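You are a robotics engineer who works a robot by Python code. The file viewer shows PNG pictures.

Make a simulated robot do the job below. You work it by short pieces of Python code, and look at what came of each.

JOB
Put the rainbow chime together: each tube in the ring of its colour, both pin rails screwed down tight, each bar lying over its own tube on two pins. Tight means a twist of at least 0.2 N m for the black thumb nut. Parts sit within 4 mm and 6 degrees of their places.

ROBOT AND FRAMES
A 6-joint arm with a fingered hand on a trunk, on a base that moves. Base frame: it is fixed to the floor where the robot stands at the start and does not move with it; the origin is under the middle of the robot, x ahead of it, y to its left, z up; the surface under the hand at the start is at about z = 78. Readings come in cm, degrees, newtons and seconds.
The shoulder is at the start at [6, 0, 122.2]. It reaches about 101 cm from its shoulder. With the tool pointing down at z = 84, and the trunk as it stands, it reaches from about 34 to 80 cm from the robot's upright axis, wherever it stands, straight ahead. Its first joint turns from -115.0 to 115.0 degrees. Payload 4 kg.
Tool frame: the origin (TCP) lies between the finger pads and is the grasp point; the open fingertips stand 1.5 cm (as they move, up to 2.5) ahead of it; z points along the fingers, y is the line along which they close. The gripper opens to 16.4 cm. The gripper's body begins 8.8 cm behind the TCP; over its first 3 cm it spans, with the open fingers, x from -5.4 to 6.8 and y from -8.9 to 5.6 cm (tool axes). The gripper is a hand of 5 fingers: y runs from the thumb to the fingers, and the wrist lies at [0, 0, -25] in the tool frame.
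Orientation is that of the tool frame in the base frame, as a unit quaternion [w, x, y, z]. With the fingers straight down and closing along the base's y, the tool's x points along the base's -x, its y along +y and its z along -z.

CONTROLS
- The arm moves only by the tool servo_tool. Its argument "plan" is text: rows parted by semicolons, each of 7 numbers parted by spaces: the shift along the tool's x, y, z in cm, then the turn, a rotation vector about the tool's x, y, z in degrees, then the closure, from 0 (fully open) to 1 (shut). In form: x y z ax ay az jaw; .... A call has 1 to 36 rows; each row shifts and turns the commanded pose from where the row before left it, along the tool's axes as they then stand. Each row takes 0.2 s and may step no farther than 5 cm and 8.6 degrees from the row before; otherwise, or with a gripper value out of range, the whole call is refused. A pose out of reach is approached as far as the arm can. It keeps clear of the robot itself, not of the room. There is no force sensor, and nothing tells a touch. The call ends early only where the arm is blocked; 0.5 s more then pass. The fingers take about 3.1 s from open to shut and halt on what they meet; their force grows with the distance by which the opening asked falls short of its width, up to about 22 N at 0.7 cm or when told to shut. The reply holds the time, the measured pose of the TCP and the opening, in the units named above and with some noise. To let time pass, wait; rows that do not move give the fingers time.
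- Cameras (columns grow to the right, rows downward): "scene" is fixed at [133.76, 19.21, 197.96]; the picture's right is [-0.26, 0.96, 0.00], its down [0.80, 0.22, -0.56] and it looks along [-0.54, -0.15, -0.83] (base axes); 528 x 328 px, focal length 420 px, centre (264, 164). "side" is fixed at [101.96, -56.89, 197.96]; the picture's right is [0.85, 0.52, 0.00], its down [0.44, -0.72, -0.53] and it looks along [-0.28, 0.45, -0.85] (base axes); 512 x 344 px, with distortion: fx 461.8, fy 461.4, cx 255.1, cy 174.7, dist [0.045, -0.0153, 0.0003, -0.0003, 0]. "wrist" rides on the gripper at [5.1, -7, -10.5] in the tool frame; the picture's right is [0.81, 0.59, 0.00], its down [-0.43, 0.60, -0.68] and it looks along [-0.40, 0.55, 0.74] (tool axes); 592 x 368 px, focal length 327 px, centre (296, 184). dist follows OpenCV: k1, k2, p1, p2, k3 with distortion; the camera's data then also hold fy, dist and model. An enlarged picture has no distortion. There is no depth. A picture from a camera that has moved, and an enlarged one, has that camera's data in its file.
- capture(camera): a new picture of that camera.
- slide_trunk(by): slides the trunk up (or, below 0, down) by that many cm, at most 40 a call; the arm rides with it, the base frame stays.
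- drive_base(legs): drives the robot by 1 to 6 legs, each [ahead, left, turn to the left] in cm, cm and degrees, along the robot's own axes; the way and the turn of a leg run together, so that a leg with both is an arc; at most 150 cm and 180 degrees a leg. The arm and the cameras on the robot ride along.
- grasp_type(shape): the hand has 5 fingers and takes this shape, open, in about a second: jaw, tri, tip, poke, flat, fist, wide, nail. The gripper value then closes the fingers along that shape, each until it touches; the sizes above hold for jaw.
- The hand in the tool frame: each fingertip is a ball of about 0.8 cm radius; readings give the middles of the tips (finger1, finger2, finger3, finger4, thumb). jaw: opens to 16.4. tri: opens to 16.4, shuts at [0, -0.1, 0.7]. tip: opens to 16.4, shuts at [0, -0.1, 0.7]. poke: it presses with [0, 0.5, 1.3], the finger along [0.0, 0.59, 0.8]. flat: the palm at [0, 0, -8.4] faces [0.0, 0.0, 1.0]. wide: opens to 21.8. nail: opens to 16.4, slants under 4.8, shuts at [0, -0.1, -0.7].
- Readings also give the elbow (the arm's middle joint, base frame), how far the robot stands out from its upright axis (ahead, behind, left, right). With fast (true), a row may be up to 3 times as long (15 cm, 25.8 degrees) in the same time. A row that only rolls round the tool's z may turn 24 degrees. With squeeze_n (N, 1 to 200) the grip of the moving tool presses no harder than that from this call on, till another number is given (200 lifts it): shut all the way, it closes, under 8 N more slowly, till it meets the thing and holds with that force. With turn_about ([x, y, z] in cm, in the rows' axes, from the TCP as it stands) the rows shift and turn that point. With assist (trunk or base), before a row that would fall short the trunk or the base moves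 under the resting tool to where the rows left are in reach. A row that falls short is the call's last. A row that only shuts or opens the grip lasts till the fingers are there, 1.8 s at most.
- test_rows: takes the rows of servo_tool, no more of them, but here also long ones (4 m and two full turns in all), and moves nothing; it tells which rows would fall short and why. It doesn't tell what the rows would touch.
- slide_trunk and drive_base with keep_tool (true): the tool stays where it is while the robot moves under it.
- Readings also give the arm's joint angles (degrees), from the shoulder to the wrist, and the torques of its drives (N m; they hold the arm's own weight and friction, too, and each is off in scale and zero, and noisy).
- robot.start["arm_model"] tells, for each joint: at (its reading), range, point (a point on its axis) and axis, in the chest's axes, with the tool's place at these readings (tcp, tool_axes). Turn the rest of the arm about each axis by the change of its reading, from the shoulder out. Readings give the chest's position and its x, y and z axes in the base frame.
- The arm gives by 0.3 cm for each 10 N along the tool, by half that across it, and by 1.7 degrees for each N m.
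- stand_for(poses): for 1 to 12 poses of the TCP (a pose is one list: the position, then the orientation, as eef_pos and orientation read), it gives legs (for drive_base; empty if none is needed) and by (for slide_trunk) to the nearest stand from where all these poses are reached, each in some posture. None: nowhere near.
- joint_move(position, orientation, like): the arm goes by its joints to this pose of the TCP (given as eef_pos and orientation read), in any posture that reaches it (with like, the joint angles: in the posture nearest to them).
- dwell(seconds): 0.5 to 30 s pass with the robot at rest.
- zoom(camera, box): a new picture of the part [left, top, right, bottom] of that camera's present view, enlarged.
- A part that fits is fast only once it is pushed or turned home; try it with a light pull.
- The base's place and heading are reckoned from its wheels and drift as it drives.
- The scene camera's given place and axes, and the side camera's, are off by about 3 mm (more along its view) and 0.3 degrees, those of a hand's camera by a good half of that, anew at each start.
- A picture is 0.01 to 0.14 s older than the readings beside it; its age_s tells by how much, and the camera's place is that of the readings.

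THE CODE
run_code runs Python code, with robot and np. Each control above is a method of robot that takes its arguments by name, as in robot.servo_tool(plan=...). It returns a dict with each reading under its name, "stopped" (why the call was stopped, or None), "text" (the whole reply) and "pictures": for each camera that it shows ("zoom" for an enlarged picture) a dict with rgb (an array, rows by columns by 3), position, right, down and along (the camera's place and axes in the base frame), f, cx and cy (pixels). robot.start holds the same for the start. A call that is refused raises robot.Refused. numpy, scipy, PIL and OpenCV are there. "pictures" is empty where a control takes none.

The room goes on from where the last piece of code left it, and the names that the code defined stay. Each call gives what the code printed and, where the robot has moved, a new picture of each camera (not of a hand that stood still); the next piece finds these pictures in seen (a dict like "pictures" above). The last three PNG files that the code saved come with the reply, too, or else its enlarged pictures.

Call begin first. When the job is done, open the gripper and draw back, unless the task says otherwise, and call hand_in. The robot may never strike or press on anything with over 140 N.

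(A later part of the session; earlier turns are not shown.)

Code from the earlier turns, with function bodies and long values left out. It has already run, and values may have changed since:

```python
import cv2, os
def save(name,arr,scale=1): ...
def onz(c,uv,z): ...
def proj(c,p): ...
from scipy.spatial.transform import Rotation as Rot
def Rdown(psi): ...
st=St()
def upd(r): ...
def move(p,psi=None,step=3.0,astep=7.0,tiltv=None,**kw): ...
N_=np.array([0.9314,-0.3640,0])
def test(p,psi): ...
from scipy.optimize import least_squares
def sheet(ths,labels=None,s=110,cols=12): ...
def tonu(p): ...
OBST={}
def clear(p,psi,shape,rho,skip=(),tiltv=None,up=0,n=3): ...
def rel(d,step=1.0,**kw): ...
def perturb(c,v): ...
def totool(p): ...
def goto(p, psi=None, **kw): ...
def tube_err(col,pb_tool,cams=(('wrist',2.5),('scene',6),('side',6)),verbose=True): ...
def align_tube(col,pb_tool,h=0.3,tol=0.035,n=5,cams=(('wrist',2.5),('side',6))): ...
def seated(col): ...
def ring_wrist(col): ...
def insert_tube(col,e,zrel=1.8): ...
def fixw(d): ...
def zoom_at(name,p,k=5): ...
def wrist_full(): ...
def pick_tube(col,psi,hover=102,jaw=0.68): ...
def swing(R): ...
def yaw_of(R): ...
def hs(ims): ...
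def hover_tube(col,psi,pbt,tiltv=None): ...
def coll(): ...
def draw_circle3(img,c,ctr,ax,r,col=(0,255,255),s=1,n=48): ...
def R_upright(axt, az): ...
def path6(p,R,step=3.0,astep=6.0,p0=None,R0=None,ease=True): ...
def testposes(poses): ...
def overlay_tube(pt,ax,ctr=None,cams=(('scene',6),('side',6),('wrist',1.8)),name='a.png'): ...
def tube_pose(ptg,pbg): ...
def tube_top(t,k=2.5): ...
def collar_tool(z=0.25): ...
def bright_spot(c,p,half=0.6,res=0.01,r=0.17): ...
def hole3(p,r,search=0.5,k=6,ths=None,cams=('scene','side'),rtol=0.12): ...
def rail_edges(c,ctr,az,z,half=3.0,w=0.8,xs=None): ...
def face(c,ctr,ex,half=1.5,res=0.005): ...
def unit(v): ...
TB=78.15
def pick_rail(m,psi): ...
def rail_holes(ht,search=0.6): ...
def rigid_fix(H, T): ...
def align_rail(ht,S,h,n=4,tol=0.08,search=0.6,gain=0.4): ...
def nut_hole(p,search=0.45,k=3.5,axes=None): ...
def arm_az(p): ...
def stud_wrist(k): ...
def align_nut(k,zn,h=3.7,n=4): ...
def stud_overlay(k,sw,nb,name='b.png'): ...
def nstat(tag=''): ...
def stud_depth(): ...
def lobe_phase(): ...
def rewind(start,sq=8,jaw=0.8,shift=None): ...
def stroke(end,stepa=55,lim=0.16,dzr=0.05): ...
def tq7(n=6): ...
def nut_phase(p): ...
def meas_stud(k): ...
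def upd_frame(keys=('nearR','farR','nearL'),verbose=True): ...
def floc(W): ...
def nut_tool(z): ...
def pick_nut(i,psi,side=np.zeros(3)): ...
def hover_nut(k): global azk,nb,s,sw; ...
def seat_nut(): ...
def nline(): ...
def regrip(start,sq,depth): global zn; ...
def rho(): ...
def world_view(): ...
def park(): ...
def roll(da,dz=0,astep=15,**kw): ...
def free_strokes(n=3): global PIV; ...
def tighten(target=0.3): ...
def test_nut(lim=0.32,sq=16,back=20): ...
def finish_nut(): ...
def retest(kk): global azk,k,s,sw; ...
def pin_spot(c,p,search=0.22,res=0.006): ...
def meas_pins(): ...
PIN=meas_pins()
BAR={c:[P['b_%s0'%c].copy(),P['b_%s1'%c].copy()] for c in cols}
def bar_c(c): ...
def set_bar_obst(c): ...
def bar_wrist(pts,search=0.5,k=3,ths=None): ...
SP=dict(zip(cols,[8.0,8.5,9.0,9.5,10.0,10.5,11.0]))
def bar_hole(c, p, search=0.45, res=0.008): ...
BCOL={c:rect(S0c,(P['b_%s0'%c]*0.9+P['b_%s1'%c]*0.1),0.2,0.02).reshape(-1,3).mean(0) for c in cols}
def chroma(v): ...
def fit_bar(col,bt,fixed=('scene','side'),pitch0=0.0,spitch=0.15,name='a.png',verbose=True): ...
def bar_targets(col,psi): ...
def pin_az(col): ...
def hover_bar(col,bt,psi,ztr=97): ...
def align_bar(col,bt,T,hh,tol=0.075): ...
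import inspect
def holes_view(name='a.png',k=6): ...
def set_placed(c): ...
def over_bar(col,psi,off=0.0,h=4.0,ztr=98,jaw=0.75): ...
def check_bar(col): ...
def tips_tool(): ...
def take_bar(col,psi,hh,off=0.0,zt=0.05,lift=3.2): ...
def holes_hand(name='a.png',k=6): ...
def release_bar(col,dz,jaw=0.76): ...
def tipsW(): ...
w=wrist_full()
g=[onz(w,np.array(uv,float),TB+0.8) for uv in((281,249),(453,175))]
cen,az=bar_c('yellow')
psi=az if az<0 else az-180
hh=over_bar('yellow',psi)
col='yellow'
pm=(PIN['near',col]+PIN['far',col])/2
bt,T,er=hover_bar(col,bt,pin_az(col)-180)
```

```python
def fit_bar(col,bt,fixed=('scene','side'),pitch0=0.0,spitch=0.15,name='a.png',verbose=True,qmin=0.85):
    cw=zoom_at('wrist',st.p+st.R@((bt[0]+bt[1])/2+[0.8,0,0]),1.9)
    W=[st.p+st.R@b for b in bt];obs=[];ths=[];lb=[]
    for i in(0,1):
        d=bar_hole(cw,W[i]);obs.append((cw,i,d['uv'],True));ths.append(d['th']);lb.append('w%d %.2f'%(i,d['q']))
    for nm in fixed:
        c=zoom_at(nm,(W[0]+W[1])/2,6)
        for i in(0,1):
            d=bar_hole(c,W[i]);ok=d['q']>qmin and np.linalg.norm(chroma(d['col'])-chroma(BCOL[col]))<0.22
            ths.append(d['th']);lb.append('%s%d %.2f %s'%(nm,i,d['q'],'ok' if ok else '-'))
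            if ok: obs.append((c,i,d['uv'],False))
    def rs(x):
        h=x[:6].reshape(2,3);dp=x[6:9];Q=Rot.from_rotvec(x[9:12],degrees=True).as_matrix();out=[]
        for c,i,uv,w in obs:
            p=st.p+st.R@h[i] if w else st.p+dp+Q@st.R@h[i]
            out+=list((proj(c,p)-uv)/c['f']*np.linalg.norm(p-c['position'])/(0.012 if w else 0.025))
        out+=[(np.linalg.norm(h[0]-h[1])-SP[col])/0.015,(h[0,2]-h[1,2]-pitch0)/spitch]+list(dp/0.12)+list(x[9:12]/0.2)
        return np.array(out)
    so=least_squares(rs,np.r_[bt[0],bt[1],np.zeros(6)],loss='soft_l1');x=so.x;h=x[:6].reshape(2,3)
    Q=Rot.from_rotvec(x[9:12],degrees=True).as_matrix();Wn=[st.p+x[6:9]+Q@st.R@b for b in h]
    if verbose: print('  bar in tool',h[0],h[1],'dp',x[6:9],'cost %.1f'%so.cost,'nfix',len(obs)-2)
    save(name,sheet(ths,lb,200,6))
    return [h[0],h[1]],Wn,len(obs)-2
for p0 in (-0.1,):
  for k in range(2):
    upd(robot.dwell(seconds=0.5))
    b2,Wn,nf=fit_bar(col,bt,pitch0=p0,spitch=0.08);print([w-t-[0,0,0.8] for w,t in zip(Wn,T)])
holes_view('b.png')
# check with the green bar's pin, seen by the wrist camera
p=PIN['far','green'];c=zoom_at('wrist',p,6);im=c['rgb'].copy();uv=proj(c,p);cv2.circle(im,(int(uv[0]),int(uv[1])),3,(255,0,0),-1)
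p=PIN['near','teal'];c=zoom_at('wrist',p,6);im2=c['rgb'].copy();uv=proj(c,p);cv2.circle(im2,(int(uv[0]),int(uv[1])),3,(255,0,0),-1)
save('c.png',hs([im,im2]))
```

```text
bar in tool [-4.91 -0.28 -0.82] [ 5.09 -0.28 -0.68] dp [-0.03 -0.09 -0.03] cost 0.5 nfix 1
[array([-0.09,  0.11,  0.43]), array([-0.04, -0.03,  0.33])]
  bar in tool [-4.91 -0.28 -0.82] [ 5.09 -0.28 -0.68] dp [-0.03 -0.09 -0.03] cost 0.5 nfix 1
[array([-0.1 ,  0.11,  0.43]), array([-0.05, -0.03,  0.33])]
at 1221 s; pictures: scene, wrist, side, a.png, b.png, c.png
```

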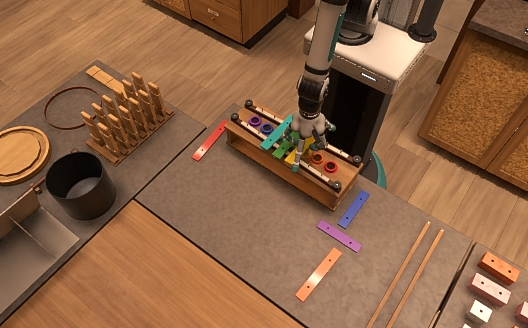

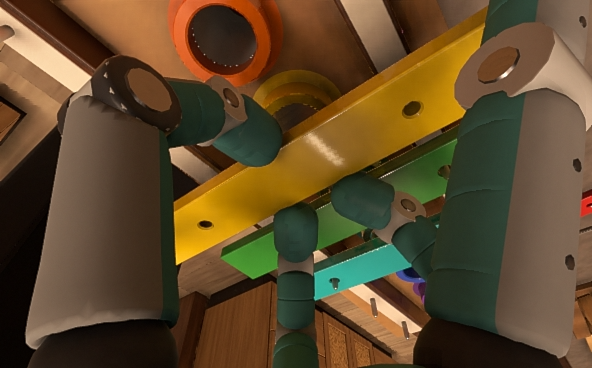

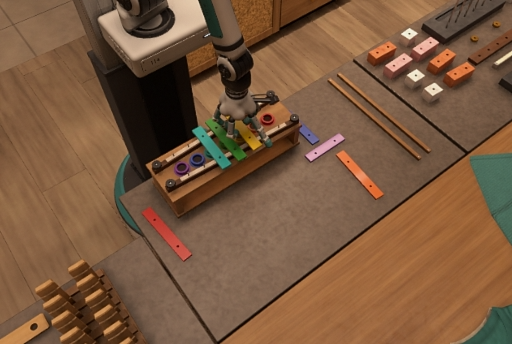

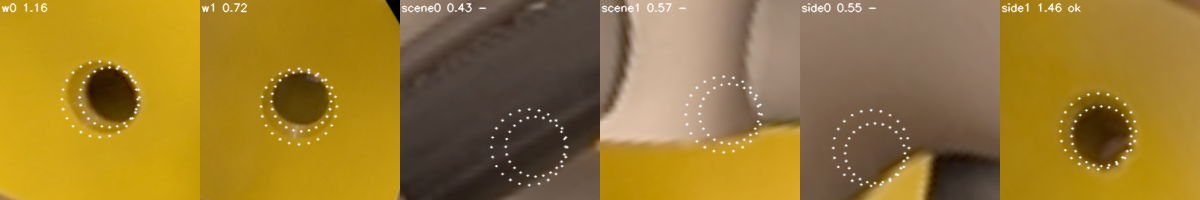

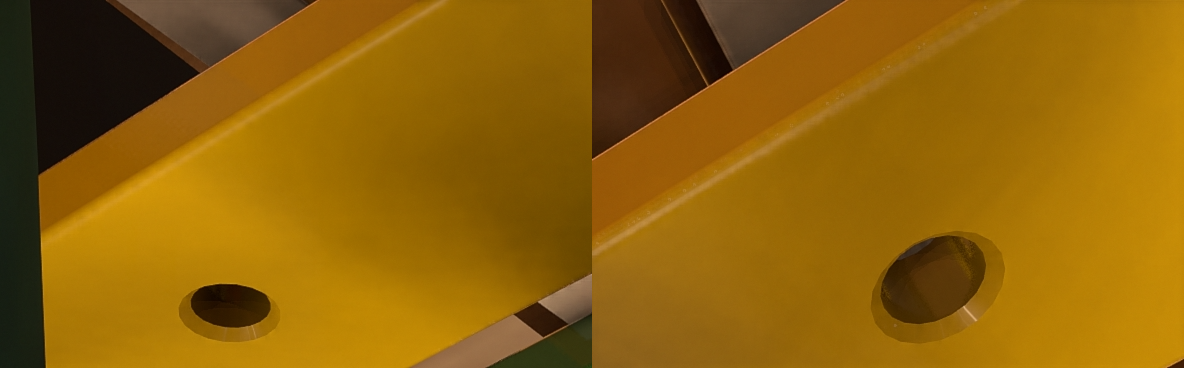

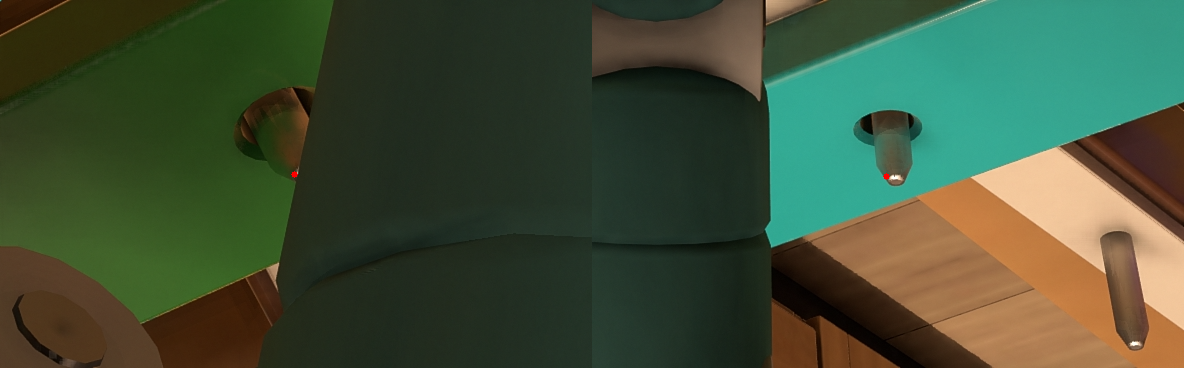

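```python
bt=b2
bt,T,er=align_bar(col,bt,T,(0.3,0.25,0.25,0.25))
```

```text
bar in tool [-4.92 -0.27 -0.81] [ 5.08 -0.29 -0.63] dp [-0.04 -0.08 -0.02] cost 0.4 nfix 1
err [-0.13  0.12  0.42] [-0.07 -0.    0.29] 3.11
  bar in tool [-4.92 -0.27 -0.81] [ 5.08 -0.26 -0.59] dp [ 0.01 -0.07 -0.04] cost 0.3 nfix 1
err [0.03 0.16 0.33] [0.1  0.05 0.28] 3.11
  bar in tool [-4.92 -0.27 -0.81] [ 5.08 -0.26 -0.6 ] dp [ 0.15  0.02 -0.03] cost 0.7 nfix 1
err [-0.03  0.02  0.31] [ 0.07 -0.    0.26] 3.11
at 1222 s; pictures: scene, wrist, side, a.png
```

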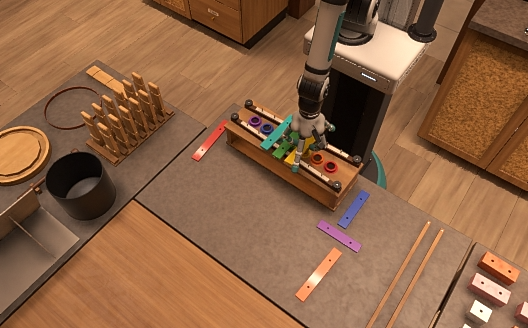

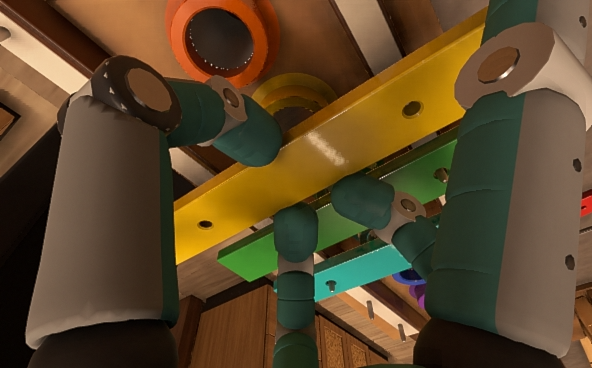

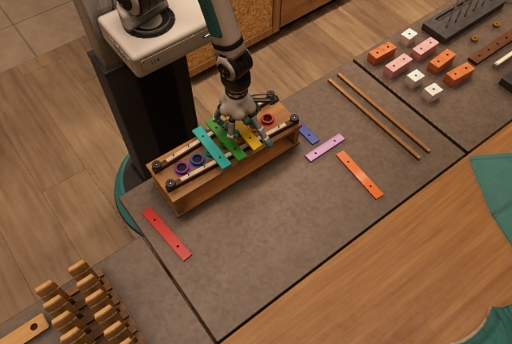

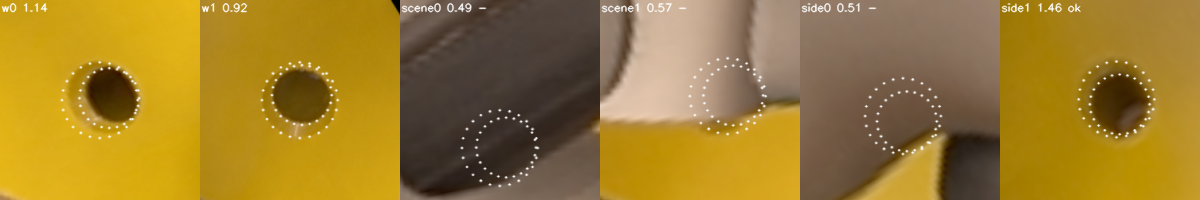

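```python
rel([0,0,-0.75],step=0.15);holes_hand()
```

```text
shift in hand [ 0.24 -0.26  0.  ] [-0.02 -0.17 -0.  ] w 3.03 bottom over felt [np.float64(0.96), np.float64(0.93)]
at 1224 s; pictures: scene, wrist, side, a.png
```

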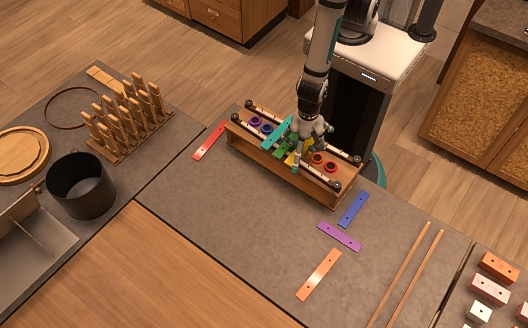

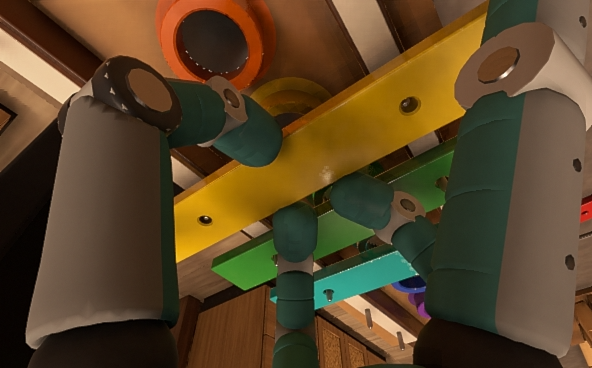

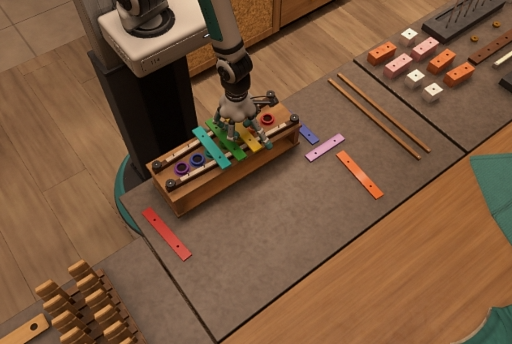

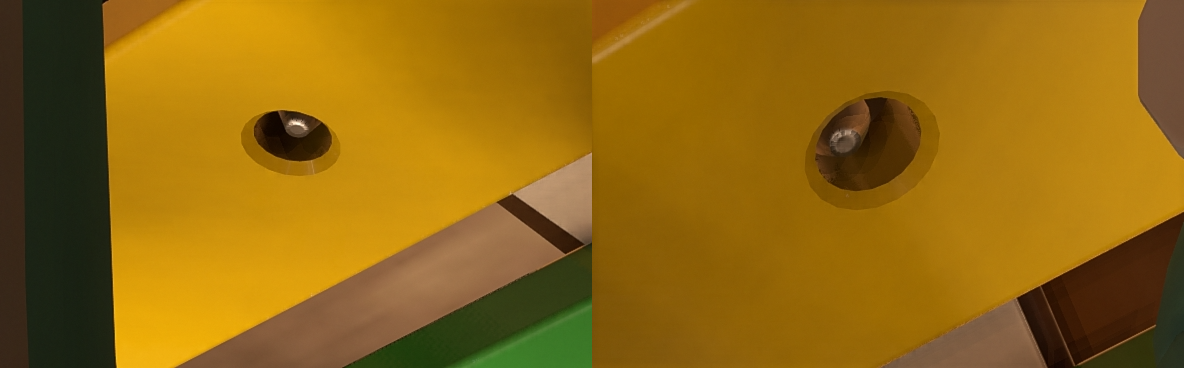

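```python
print(st.p);release_bar('yellow',0.3)
```

```text
[54.83 10.66 91.59]
[54.83 10.62 91.36] 3.88
[54.75 10.66 98.43]
at 1229 s; pictures: scene, wrist, side, a.png, c.png
```

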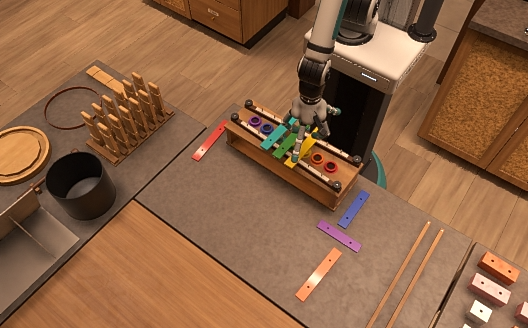

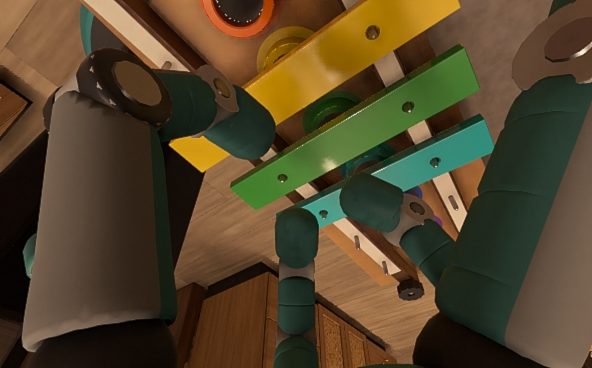

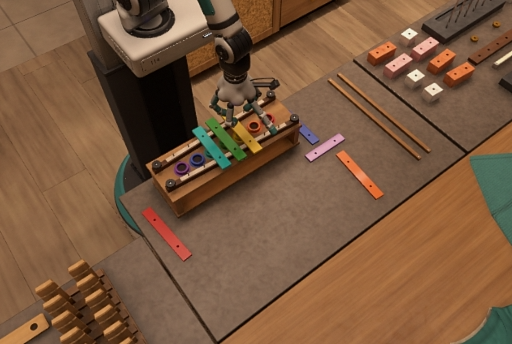

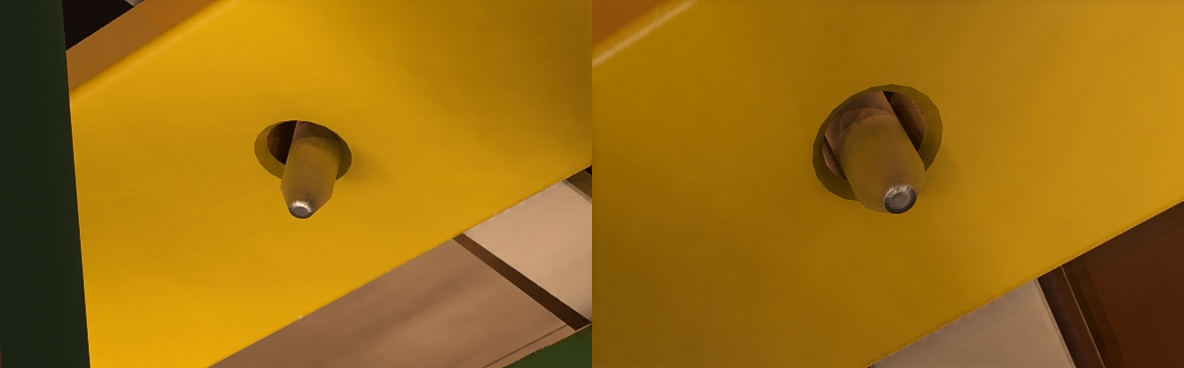

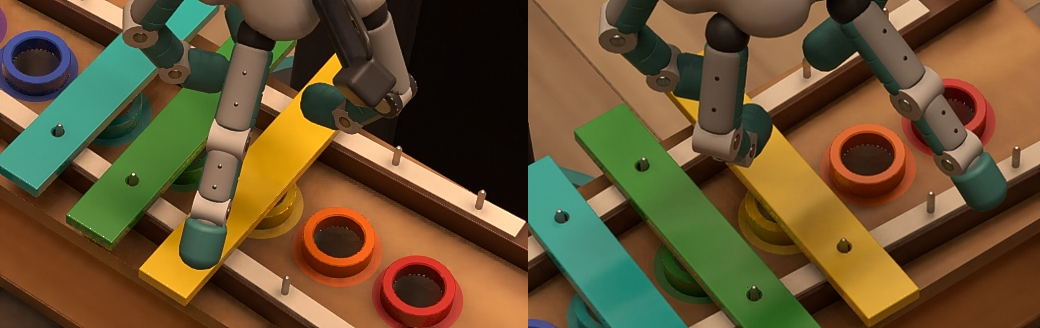

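```python
col='orange';cen,az=bar_c(col);print(tonu(cen),az,arm_az(cen))
for ps in(-205.7,-25.7): print(ps,clear(np.r_[cen[:2],TB+0.05]+0.22*Rdown(ps)[:,1],ps,'nail',2.85,skip=('b_orange',),up=20))
psi=-205.7
print(test(np.r_[cen[:2],TB],psi))
hh=over_bar(col,psi)
for t in tipsW(): print(tonu(t))
```

```text
[74.69 54.59 78.84] -25.702017607523135 5.593140247943934
-205.7 [(0.5, 'b_purple', 'f42'), (7.18, 'b_blue', 'f42'), (13.35, 'plate', 'f42')]
-25.7 [(0.02, 'b_purple', 'f12'), (4.69, 'b_blue', 'f12'), (8.49, 'plate', 'f12')]
every row is in reach | fingertips at the last pose, as now bent (base frame): [[100.8, 22.3, 79.3], [89.6, 21.1, 79.0], [86.7, 22.5, 78.9], [80.5, 32.0, 79.3], [90.3, 26.3, 78.9]]
 hole [-0.    0.03  0.  ] q 1.53
 hole [-0.08  0.06  0.  ] q 1.54
 spacing 10.433992808985014 10.5 w 4.08 [89.31 23.31 82.18]
[86.19 57.12 83.25]
[76.25 51.78 82.84]
[72.89 52.07 82.88]
[63.8  58.74 83.3 ]
[74.84 57.15 82.91]
at 1235 s; pictures: scene, wrist, side, a.png
```

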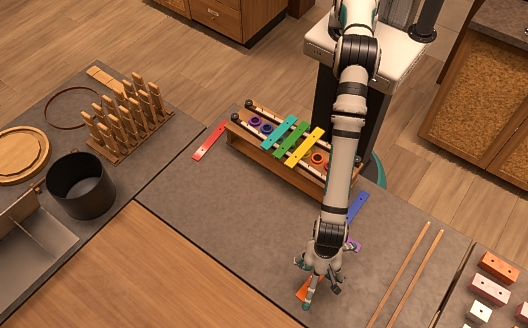

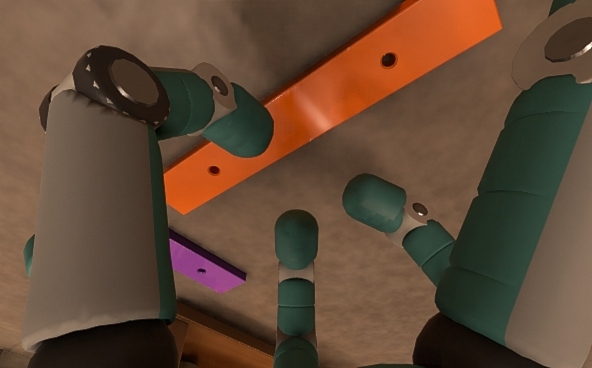

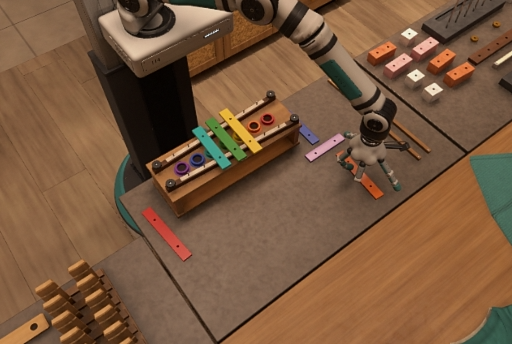

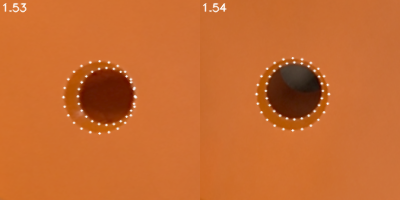

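```python
bt=take_bar(col,psi,hh,off=0.1);print(st.r['fingertips'])
pm=(PIN['near',col]+PIN['far',col])/2
print(clear(np.r_[pm[:2],91.3],pin_az(col)-180,'nail',2.85,skip=('b_orange',),up=8,n=4))
```

```text
down [-0.02 -0.01 -0.17] bias [ 0.41 -0.21 -0.17] [ 0.44 -0.2   0.  ]
shut 3.07 [0.07 0.09 0.14]
lifted 3.06
  bar in tool [-5.3  -0.21 -0.53] [ 5.2  -0.21 -0.61] dp [0.07 0.02 0.01] cost 0.3 nfix 1
[[9.31, -3.02, 0.28], [1.4, 1.83, -0.69], [-1.41, 1.9, -0.7], [-9.45, -3.09, 0.21], [-0.02, -2.28, -0.8]]
[(0.19, 'p_yellow', 'f32'), (1.2, 'pin_near_yellow', 'f31'), (1.23, 'pin_far_yellow', 'f21'), (1.43, 'railB', 'f21')]
at 1242 s; pictures: scene, wrist, side, a.png
```

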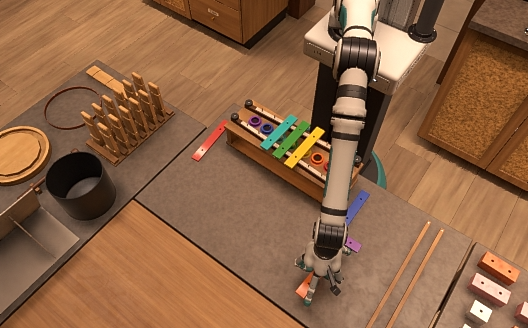

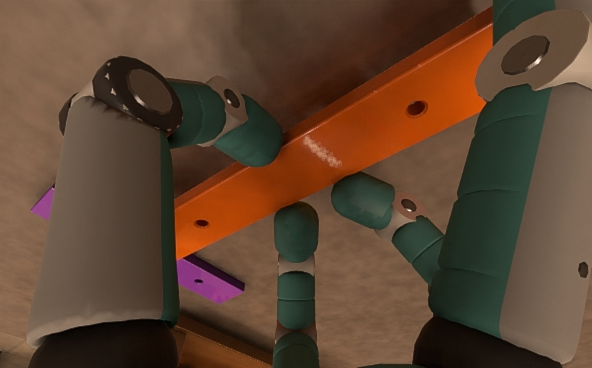

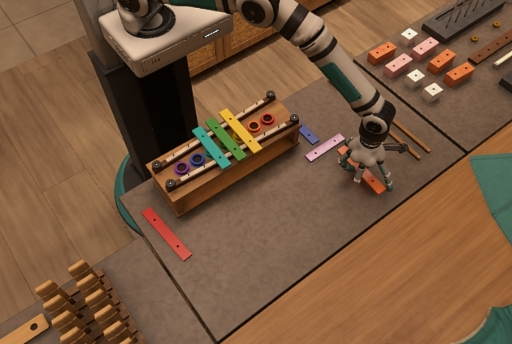

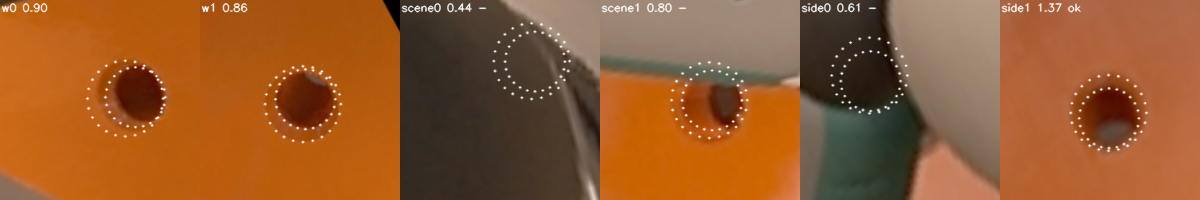

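```python
holes_hand('b.png')
for k in range(2):
    rel([0,0,-1.5],step=0.8);rel([0,0,1.5],step=1.5)
upd(robot.dwell(seconds=2))
holes_hand('b.png');print(st.r['fingertips'])
```

```text
shift in hand [ 0.01 -0.02  0.  ] [-0.  0. -0.] w 3.06 bottom over felt [np.float64(-9.41), np.float64(-9.32)]
shift in hand [ 0.06 -0.05  0.  ] [-0.   -0.02  0.  ] w 3.06 bottom over felt [np.float64(-9.39), np.float64(-9.32)]
[[9.31, -3.02, 0.28], [1.4, 1.83, -0.69], [-1.41, 1.9, -0.7], [-9.38, -3.02, 0.11], [-0.02, -2.28, -0.8]]
at 1247 s; pictures: scene, wrist, side, b.png
```

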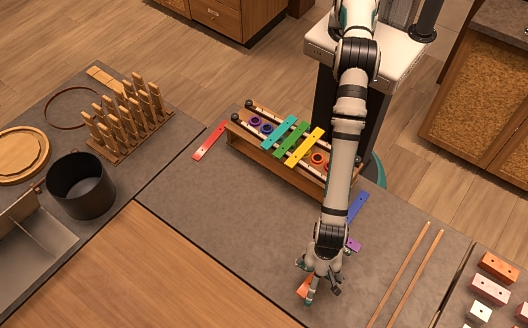

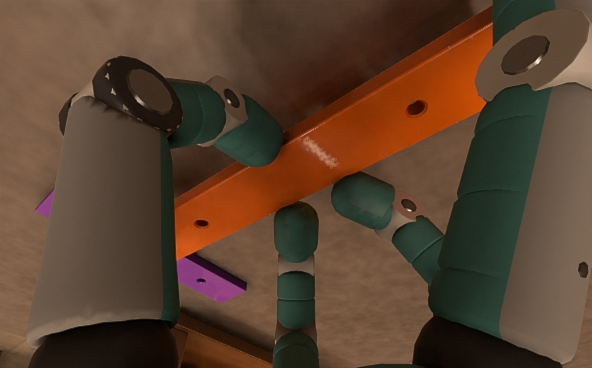

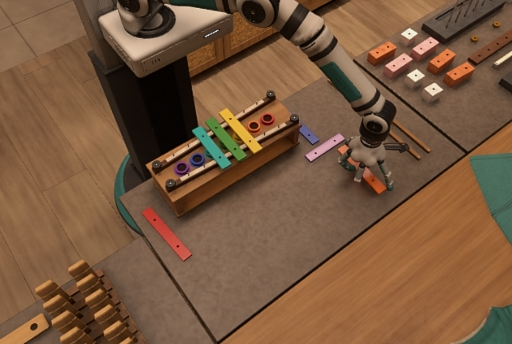

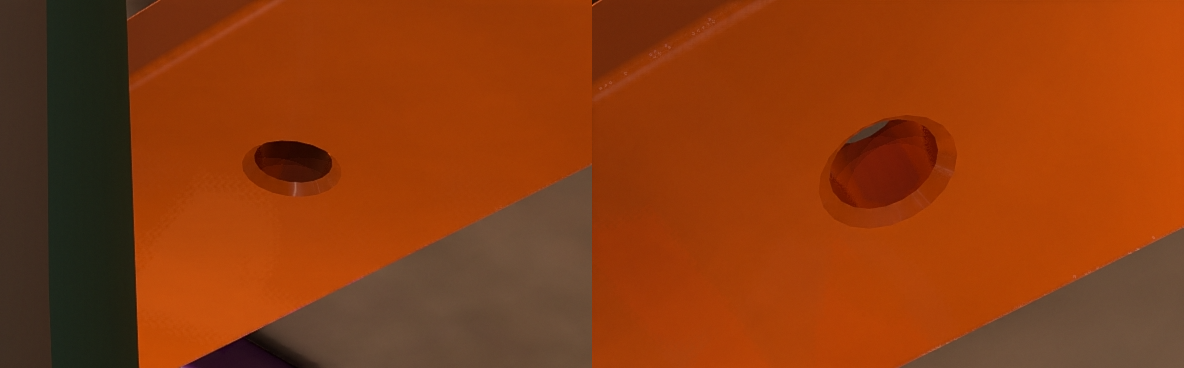

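```python
OBST.pop('b_orange')
bt,T,er=hover_bar(col,bt,pin_az(col)-180)
print(st.r['fingertips'],st.r['time'])
```

```text
bar in tool [-5.3  -0.24 -0.53] [ 5.2  -0.25 -0.64] dp [-0.03  0.04  0.04] cost 0.2 nfix 1
err [0.03 0.01 1.35] [0.16 0.03 1.45] 3.06
  bar in tool [-5.3  -0.24 -0.53] [ 5.2  -0.24 -0.63] dp [0. 0. 0.] cost 0.0 nfix 0
err [-0.03 -0.04  0.71] [ 0.08 -0.07  0.73] 3.06
  bar in tool [-5.3  -0.23 -0.53] [ 5.2  -0.24 -0.63] dp [0. 0. 0.] cost 0.0 nfix 0
err [-0.05  0.07  0.09] [0.07 0.06 0.11] 3.06
  bar in tool [-5.3  -0.23 -0.52] [ 5.2  -0.23 -0.62] dp [0. 0. 0.] cost 0.0 nfix 0
err [-0.25 -0.04  0.33] [-0.17 -0.15  0.31] 3.06
  bar in tool [-5.3  -0.24 -0.52] [ 5.2  -0.23 -0.62] dp [0. 0. 0.] cost 0.0 nfix 0
err [0.09 0.13 0.27] [0.16 0.01 0.26] 3.06
[[9.31, -3.02, 0.28], [1.4, 1.83, -0.69], [-1.41, 1.9, -0.7], [-9.38, -3.02, 0.11], [-0.02, -2.28, -0.8]] 1258.2
at 1258 s; pictures: scene, wrist, side, a.png
```

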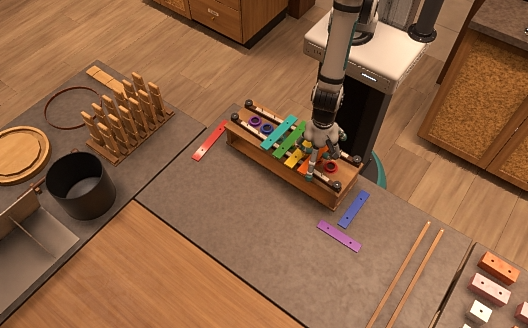

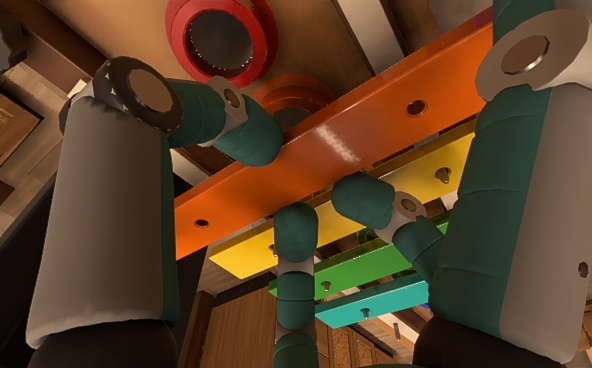

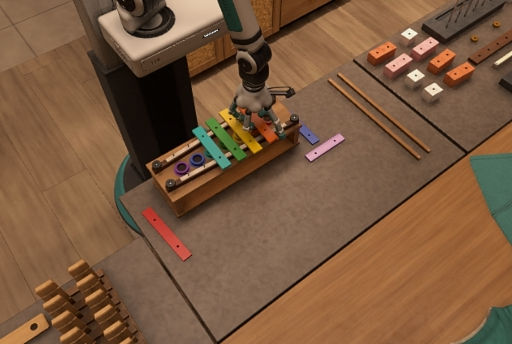

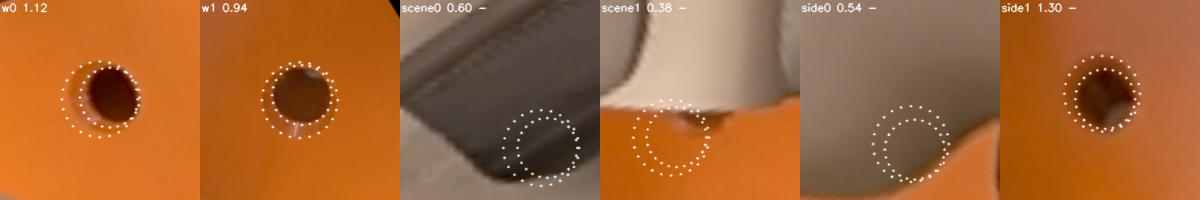

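```python
src=inspect.getsource(fit_bar).replace("ok=d['q']>qmin and np.linalg.norm(chroma(d['col'])-chroma(BCOL[col]))<0.22","ok=d['q']>qmin and (d['q']>1.0 or np.linalg.norm(chroma(d['col'])-chroma(BCOL[col]))<0.22)")
exec(src)
bt,T,er=align_bar(col,bt,T,(0.3,0.25,0.25,0.25,0.25))
```

```text
bar in tool [-5.3  -0.24 -0.53] [ 5.2  -0.25 -0.64] dp [0.02 0.02 0.01] cost 0.1 nfix 1
err [0.11 0.15 0.29] [0.2  0.06 0.28] 3.06
  bar in tool [-5.3  -0.23 -0.53] [ 5.2  -0.24 -0.63] dp [ 0.08 -0.01 -0.04] cost 0.3 nfix 1
err [0.   0.14 0.2 ] [0.13 0.13 0.15] 3.06
  bar in tool [-5.3  -0.23 -0.52] [ 5.2  -0.27 -0.66] dp [0.03 0.07 0.03] cost 0.4 nfix 1
err [-0.07 -0.02  0.31] [0.06 0.01 0.31] 3.06
  bar in tool [-5.29 -0.24 -0.53] [ 5.2  -0.27 -0.67] dp [-0.   -0.01 -0.  ] cost 0.0 nfix 1
err [ 0.02 -0.07  0.17] [ 0.11 -0.13  0.24] 3.06
  bar in tool [-5.3  -0.24 -0.53] [ 5.2  -0.26 -0.66] dp [ 0.04 -0.01 -0.02] cost 0.1 nfix 1
err [ 0.04 -0.01  0.2 ] [ 0.14 -0.06  0.23] 3.06
at 1260 s; pictures: scene, wrist, side, a.png
```

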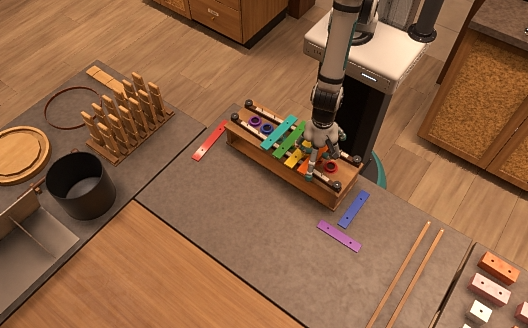

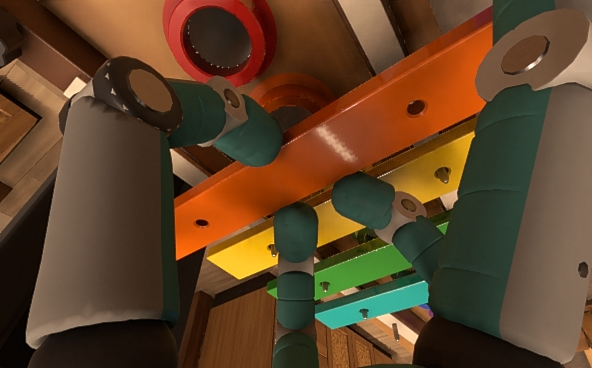

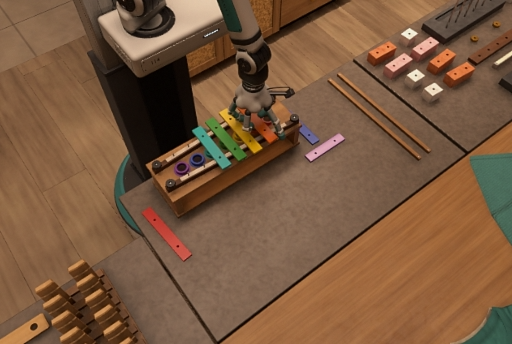

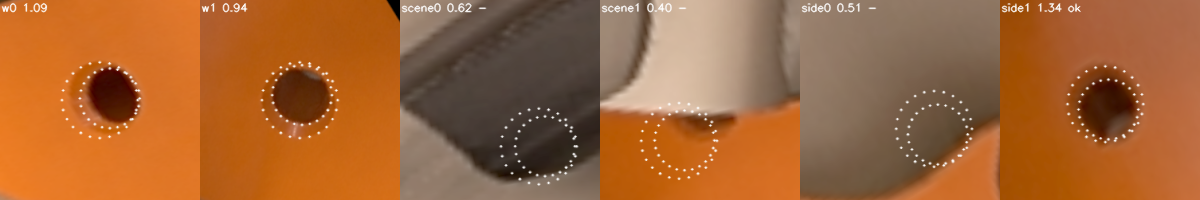

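```python
rel([-0.06,0.02,-0.1],step=0.15);rel([0,0,-0.55],step=0.15);holes_hand();print(st.p)
```

```text
shift in hand [-0.17  0.07  0.  ] [ 0.01 -0.25 -0.  ] w 3.04 bottom over felt [np.float64(1.07), np.float64(1.09)]
[56.72 15.42 91.84]
at 1262 s; pictures: scene, wrist, side, a.png
```

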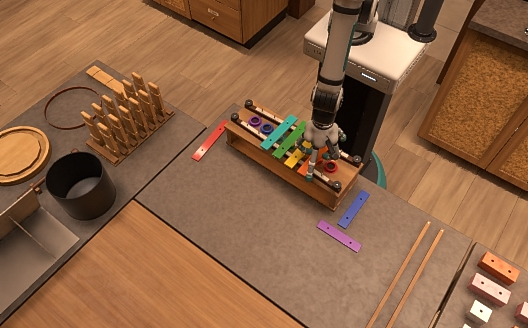

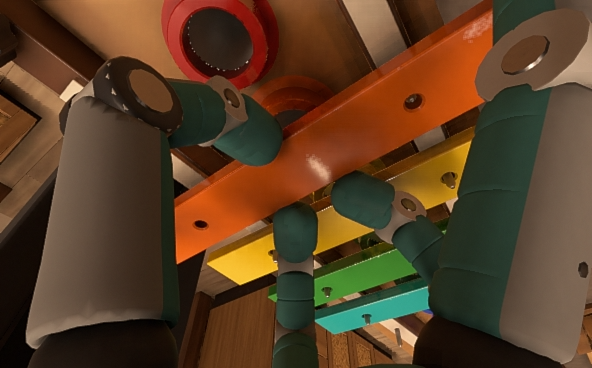

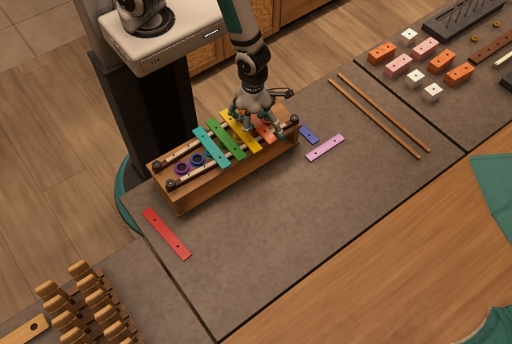

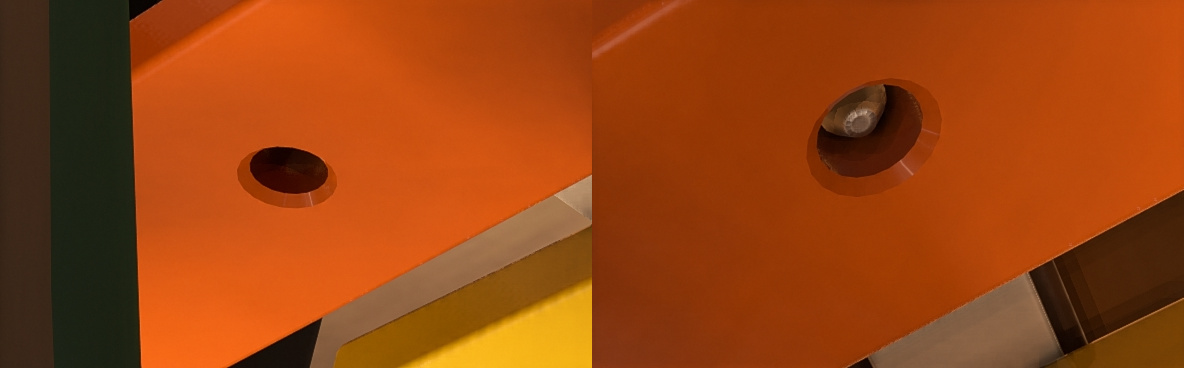

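```python
rel([0,0,-0.35],step=0.12);holes_hand();print(st.p)
```

```text
shift in hand [-0.41  0.26  0.  ] [ 0.06 -0.48 -0.  ] w 3.06 bottom over felt [np.float64(0.75), np.float64(0.8)]
[56.79 15.39 91.53]
at 1262 s; pictures: scene, wrist, side, a.png
```

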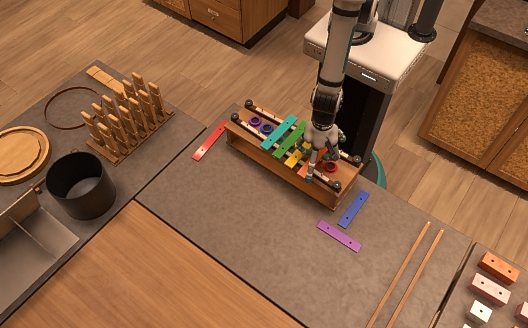

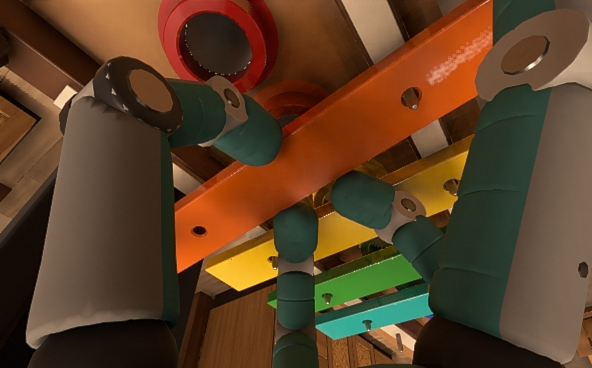

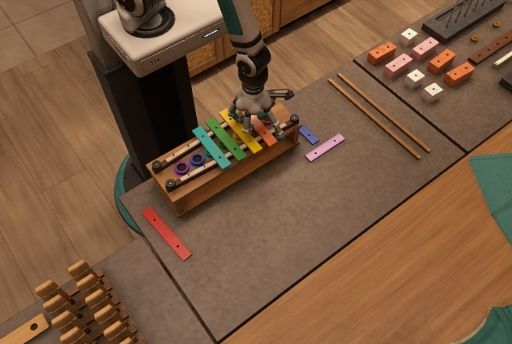

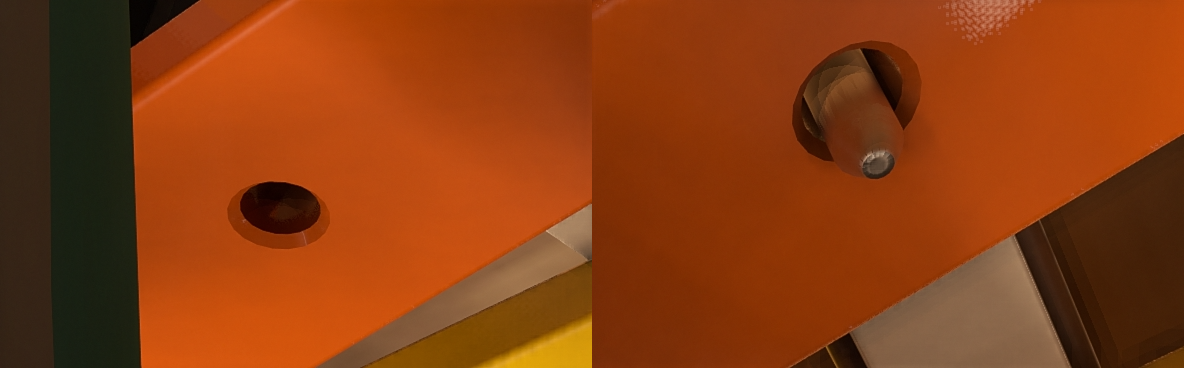

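```python
g=[bt[0]+[0,0,-0.45],bt[1]+[0,0,0.7]]
b2,Wn,nf=fit_bar(col,g,pitch0=-1.1,spitch=0.5)
print([w-t-[0,0,0.8] for w,t in zip(Wn,T)],[st.R.T@(w-t-[0,0,0.8]) for w,t in zip(Wn,T)])
ims=[]
for key in (('far','orange'),('near','yellow'),('far','yellow'),('near','green'),('near','teal'),('near','orange')):
    p=PIN[key];c=zoom_at('wrist',p,6);im=c['rgb'].copy();uv=proj(c,p);cv2.circle(im,(int(uv[0]),int(uv[1])),3,(0,255,255),-1)
    x=int(np.clip(uv[0]-100,0,592-200));y=int(np.clip(uv[1]-130,0,368-260));ims.append(im[y:y+260,x:x+200])
save('c.png',np.hstack(ims))
mid=(T[0]+T[1])/2;a=zoom_at('scene',mid,6);b=zoom_at('side',mid,6);save('b.png',hs([a['rgb'],b['rgb']]))
```

```text
bar in tool [-5.22 -0.33 -1.04] [ 5.22 -0.33  0.03] dp [ 0.04  0.01 -0.01] cost 0.1 nfix 1
[array([ 0.04,  0.11, -0.16]), array([ 0.07,  0.06, -1.33])] [array([-0.01, -0.12,  0.16]), array([ 0.05, -0.09,  1.33])]
at 1262 s; pictures: a.png, c.png, b.png
```

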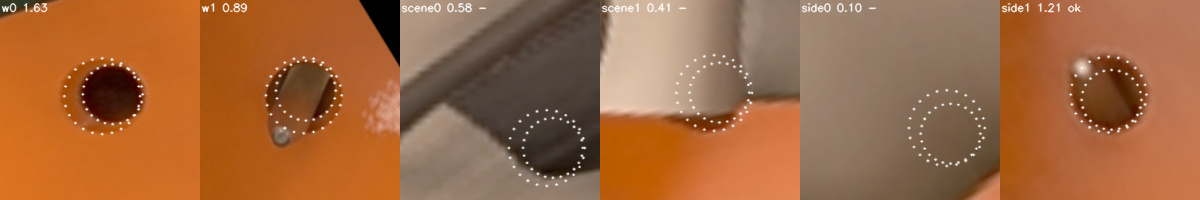

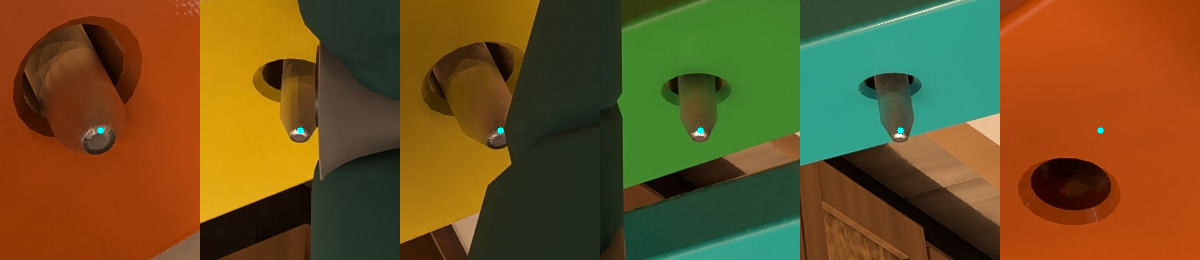

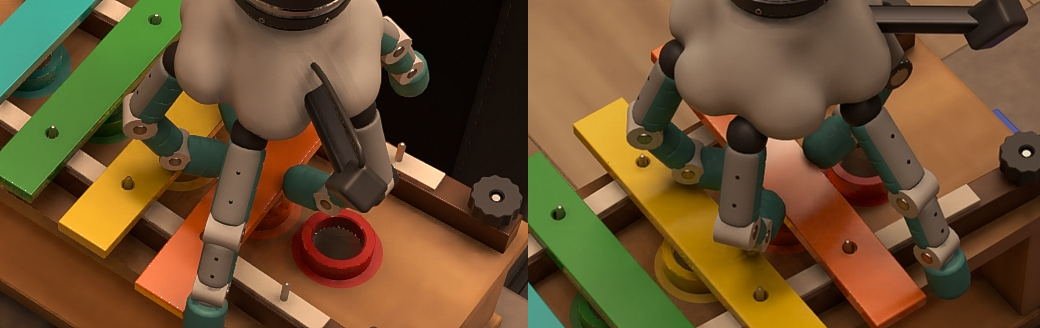

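```python
bt=b2
rel(st.R@np.array([0.06,0.1,0]),step=0.1)
holes_hand('b.png')
rel([0,0,-0.25],step=0.1);holes_hand();print(st.p)
```

```text
shift in hand [ 0.1  -0.07 -0.  ] [ 0.    0.03 -0.  ] w 3.06 bottom over felt [np.float64(1.16), np.float64(-0.0)]
shift in hand [ 0.37 -0.31 -0.  ] [ 0.01  0.2  -0.  ] w 3.05 bottom over felt [np.float64(0.85), np.float64(-0.31)]
[56.76 15.19 91.11]
at 1264 s; pictures: scene, wrist, side, b.png, a.png
```

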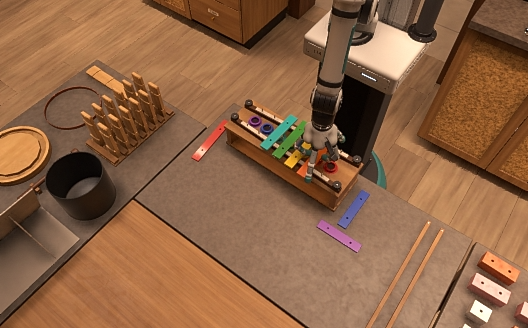

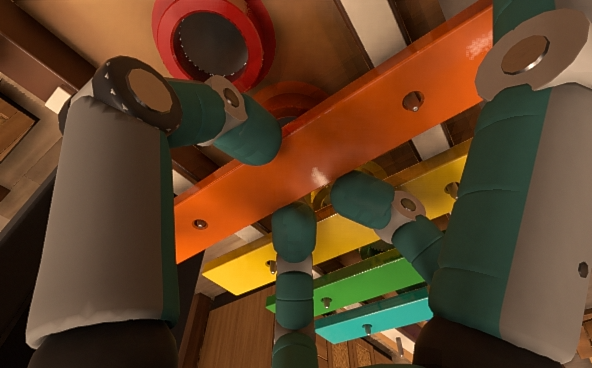

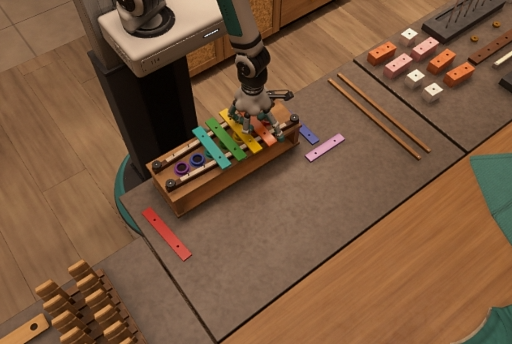

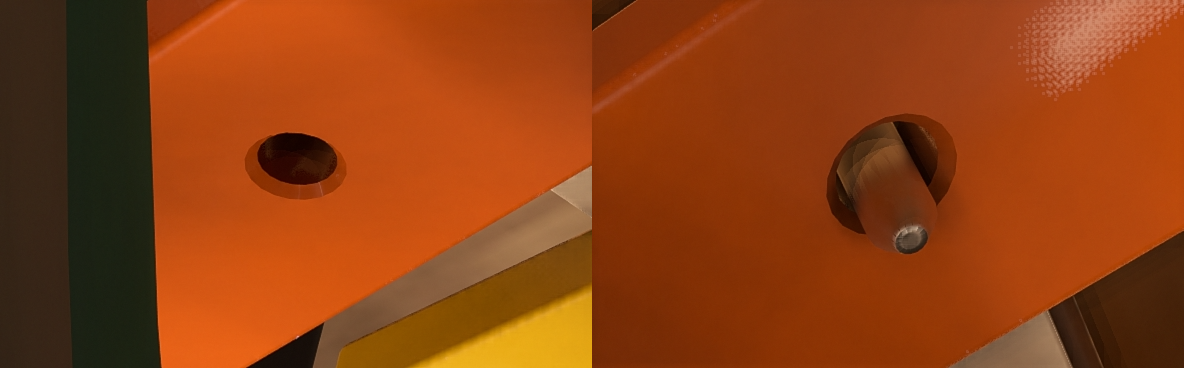

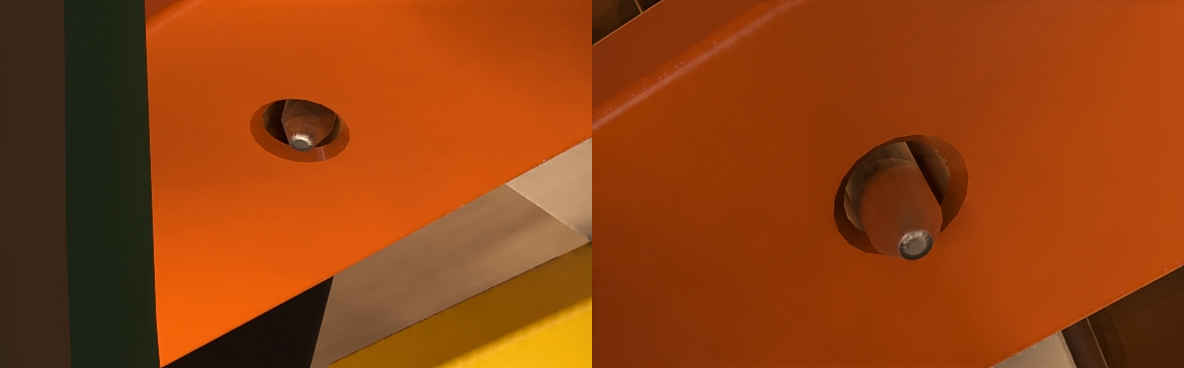

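```python
release_bar('orange',-0.1,jaw=0.77)
```

```text
[56.72 15.22 91.24] 3.76
[56.8  15.29 98.5 ]
at 1269 s; pictures: scene, wrist, side, a.png, c.png
```

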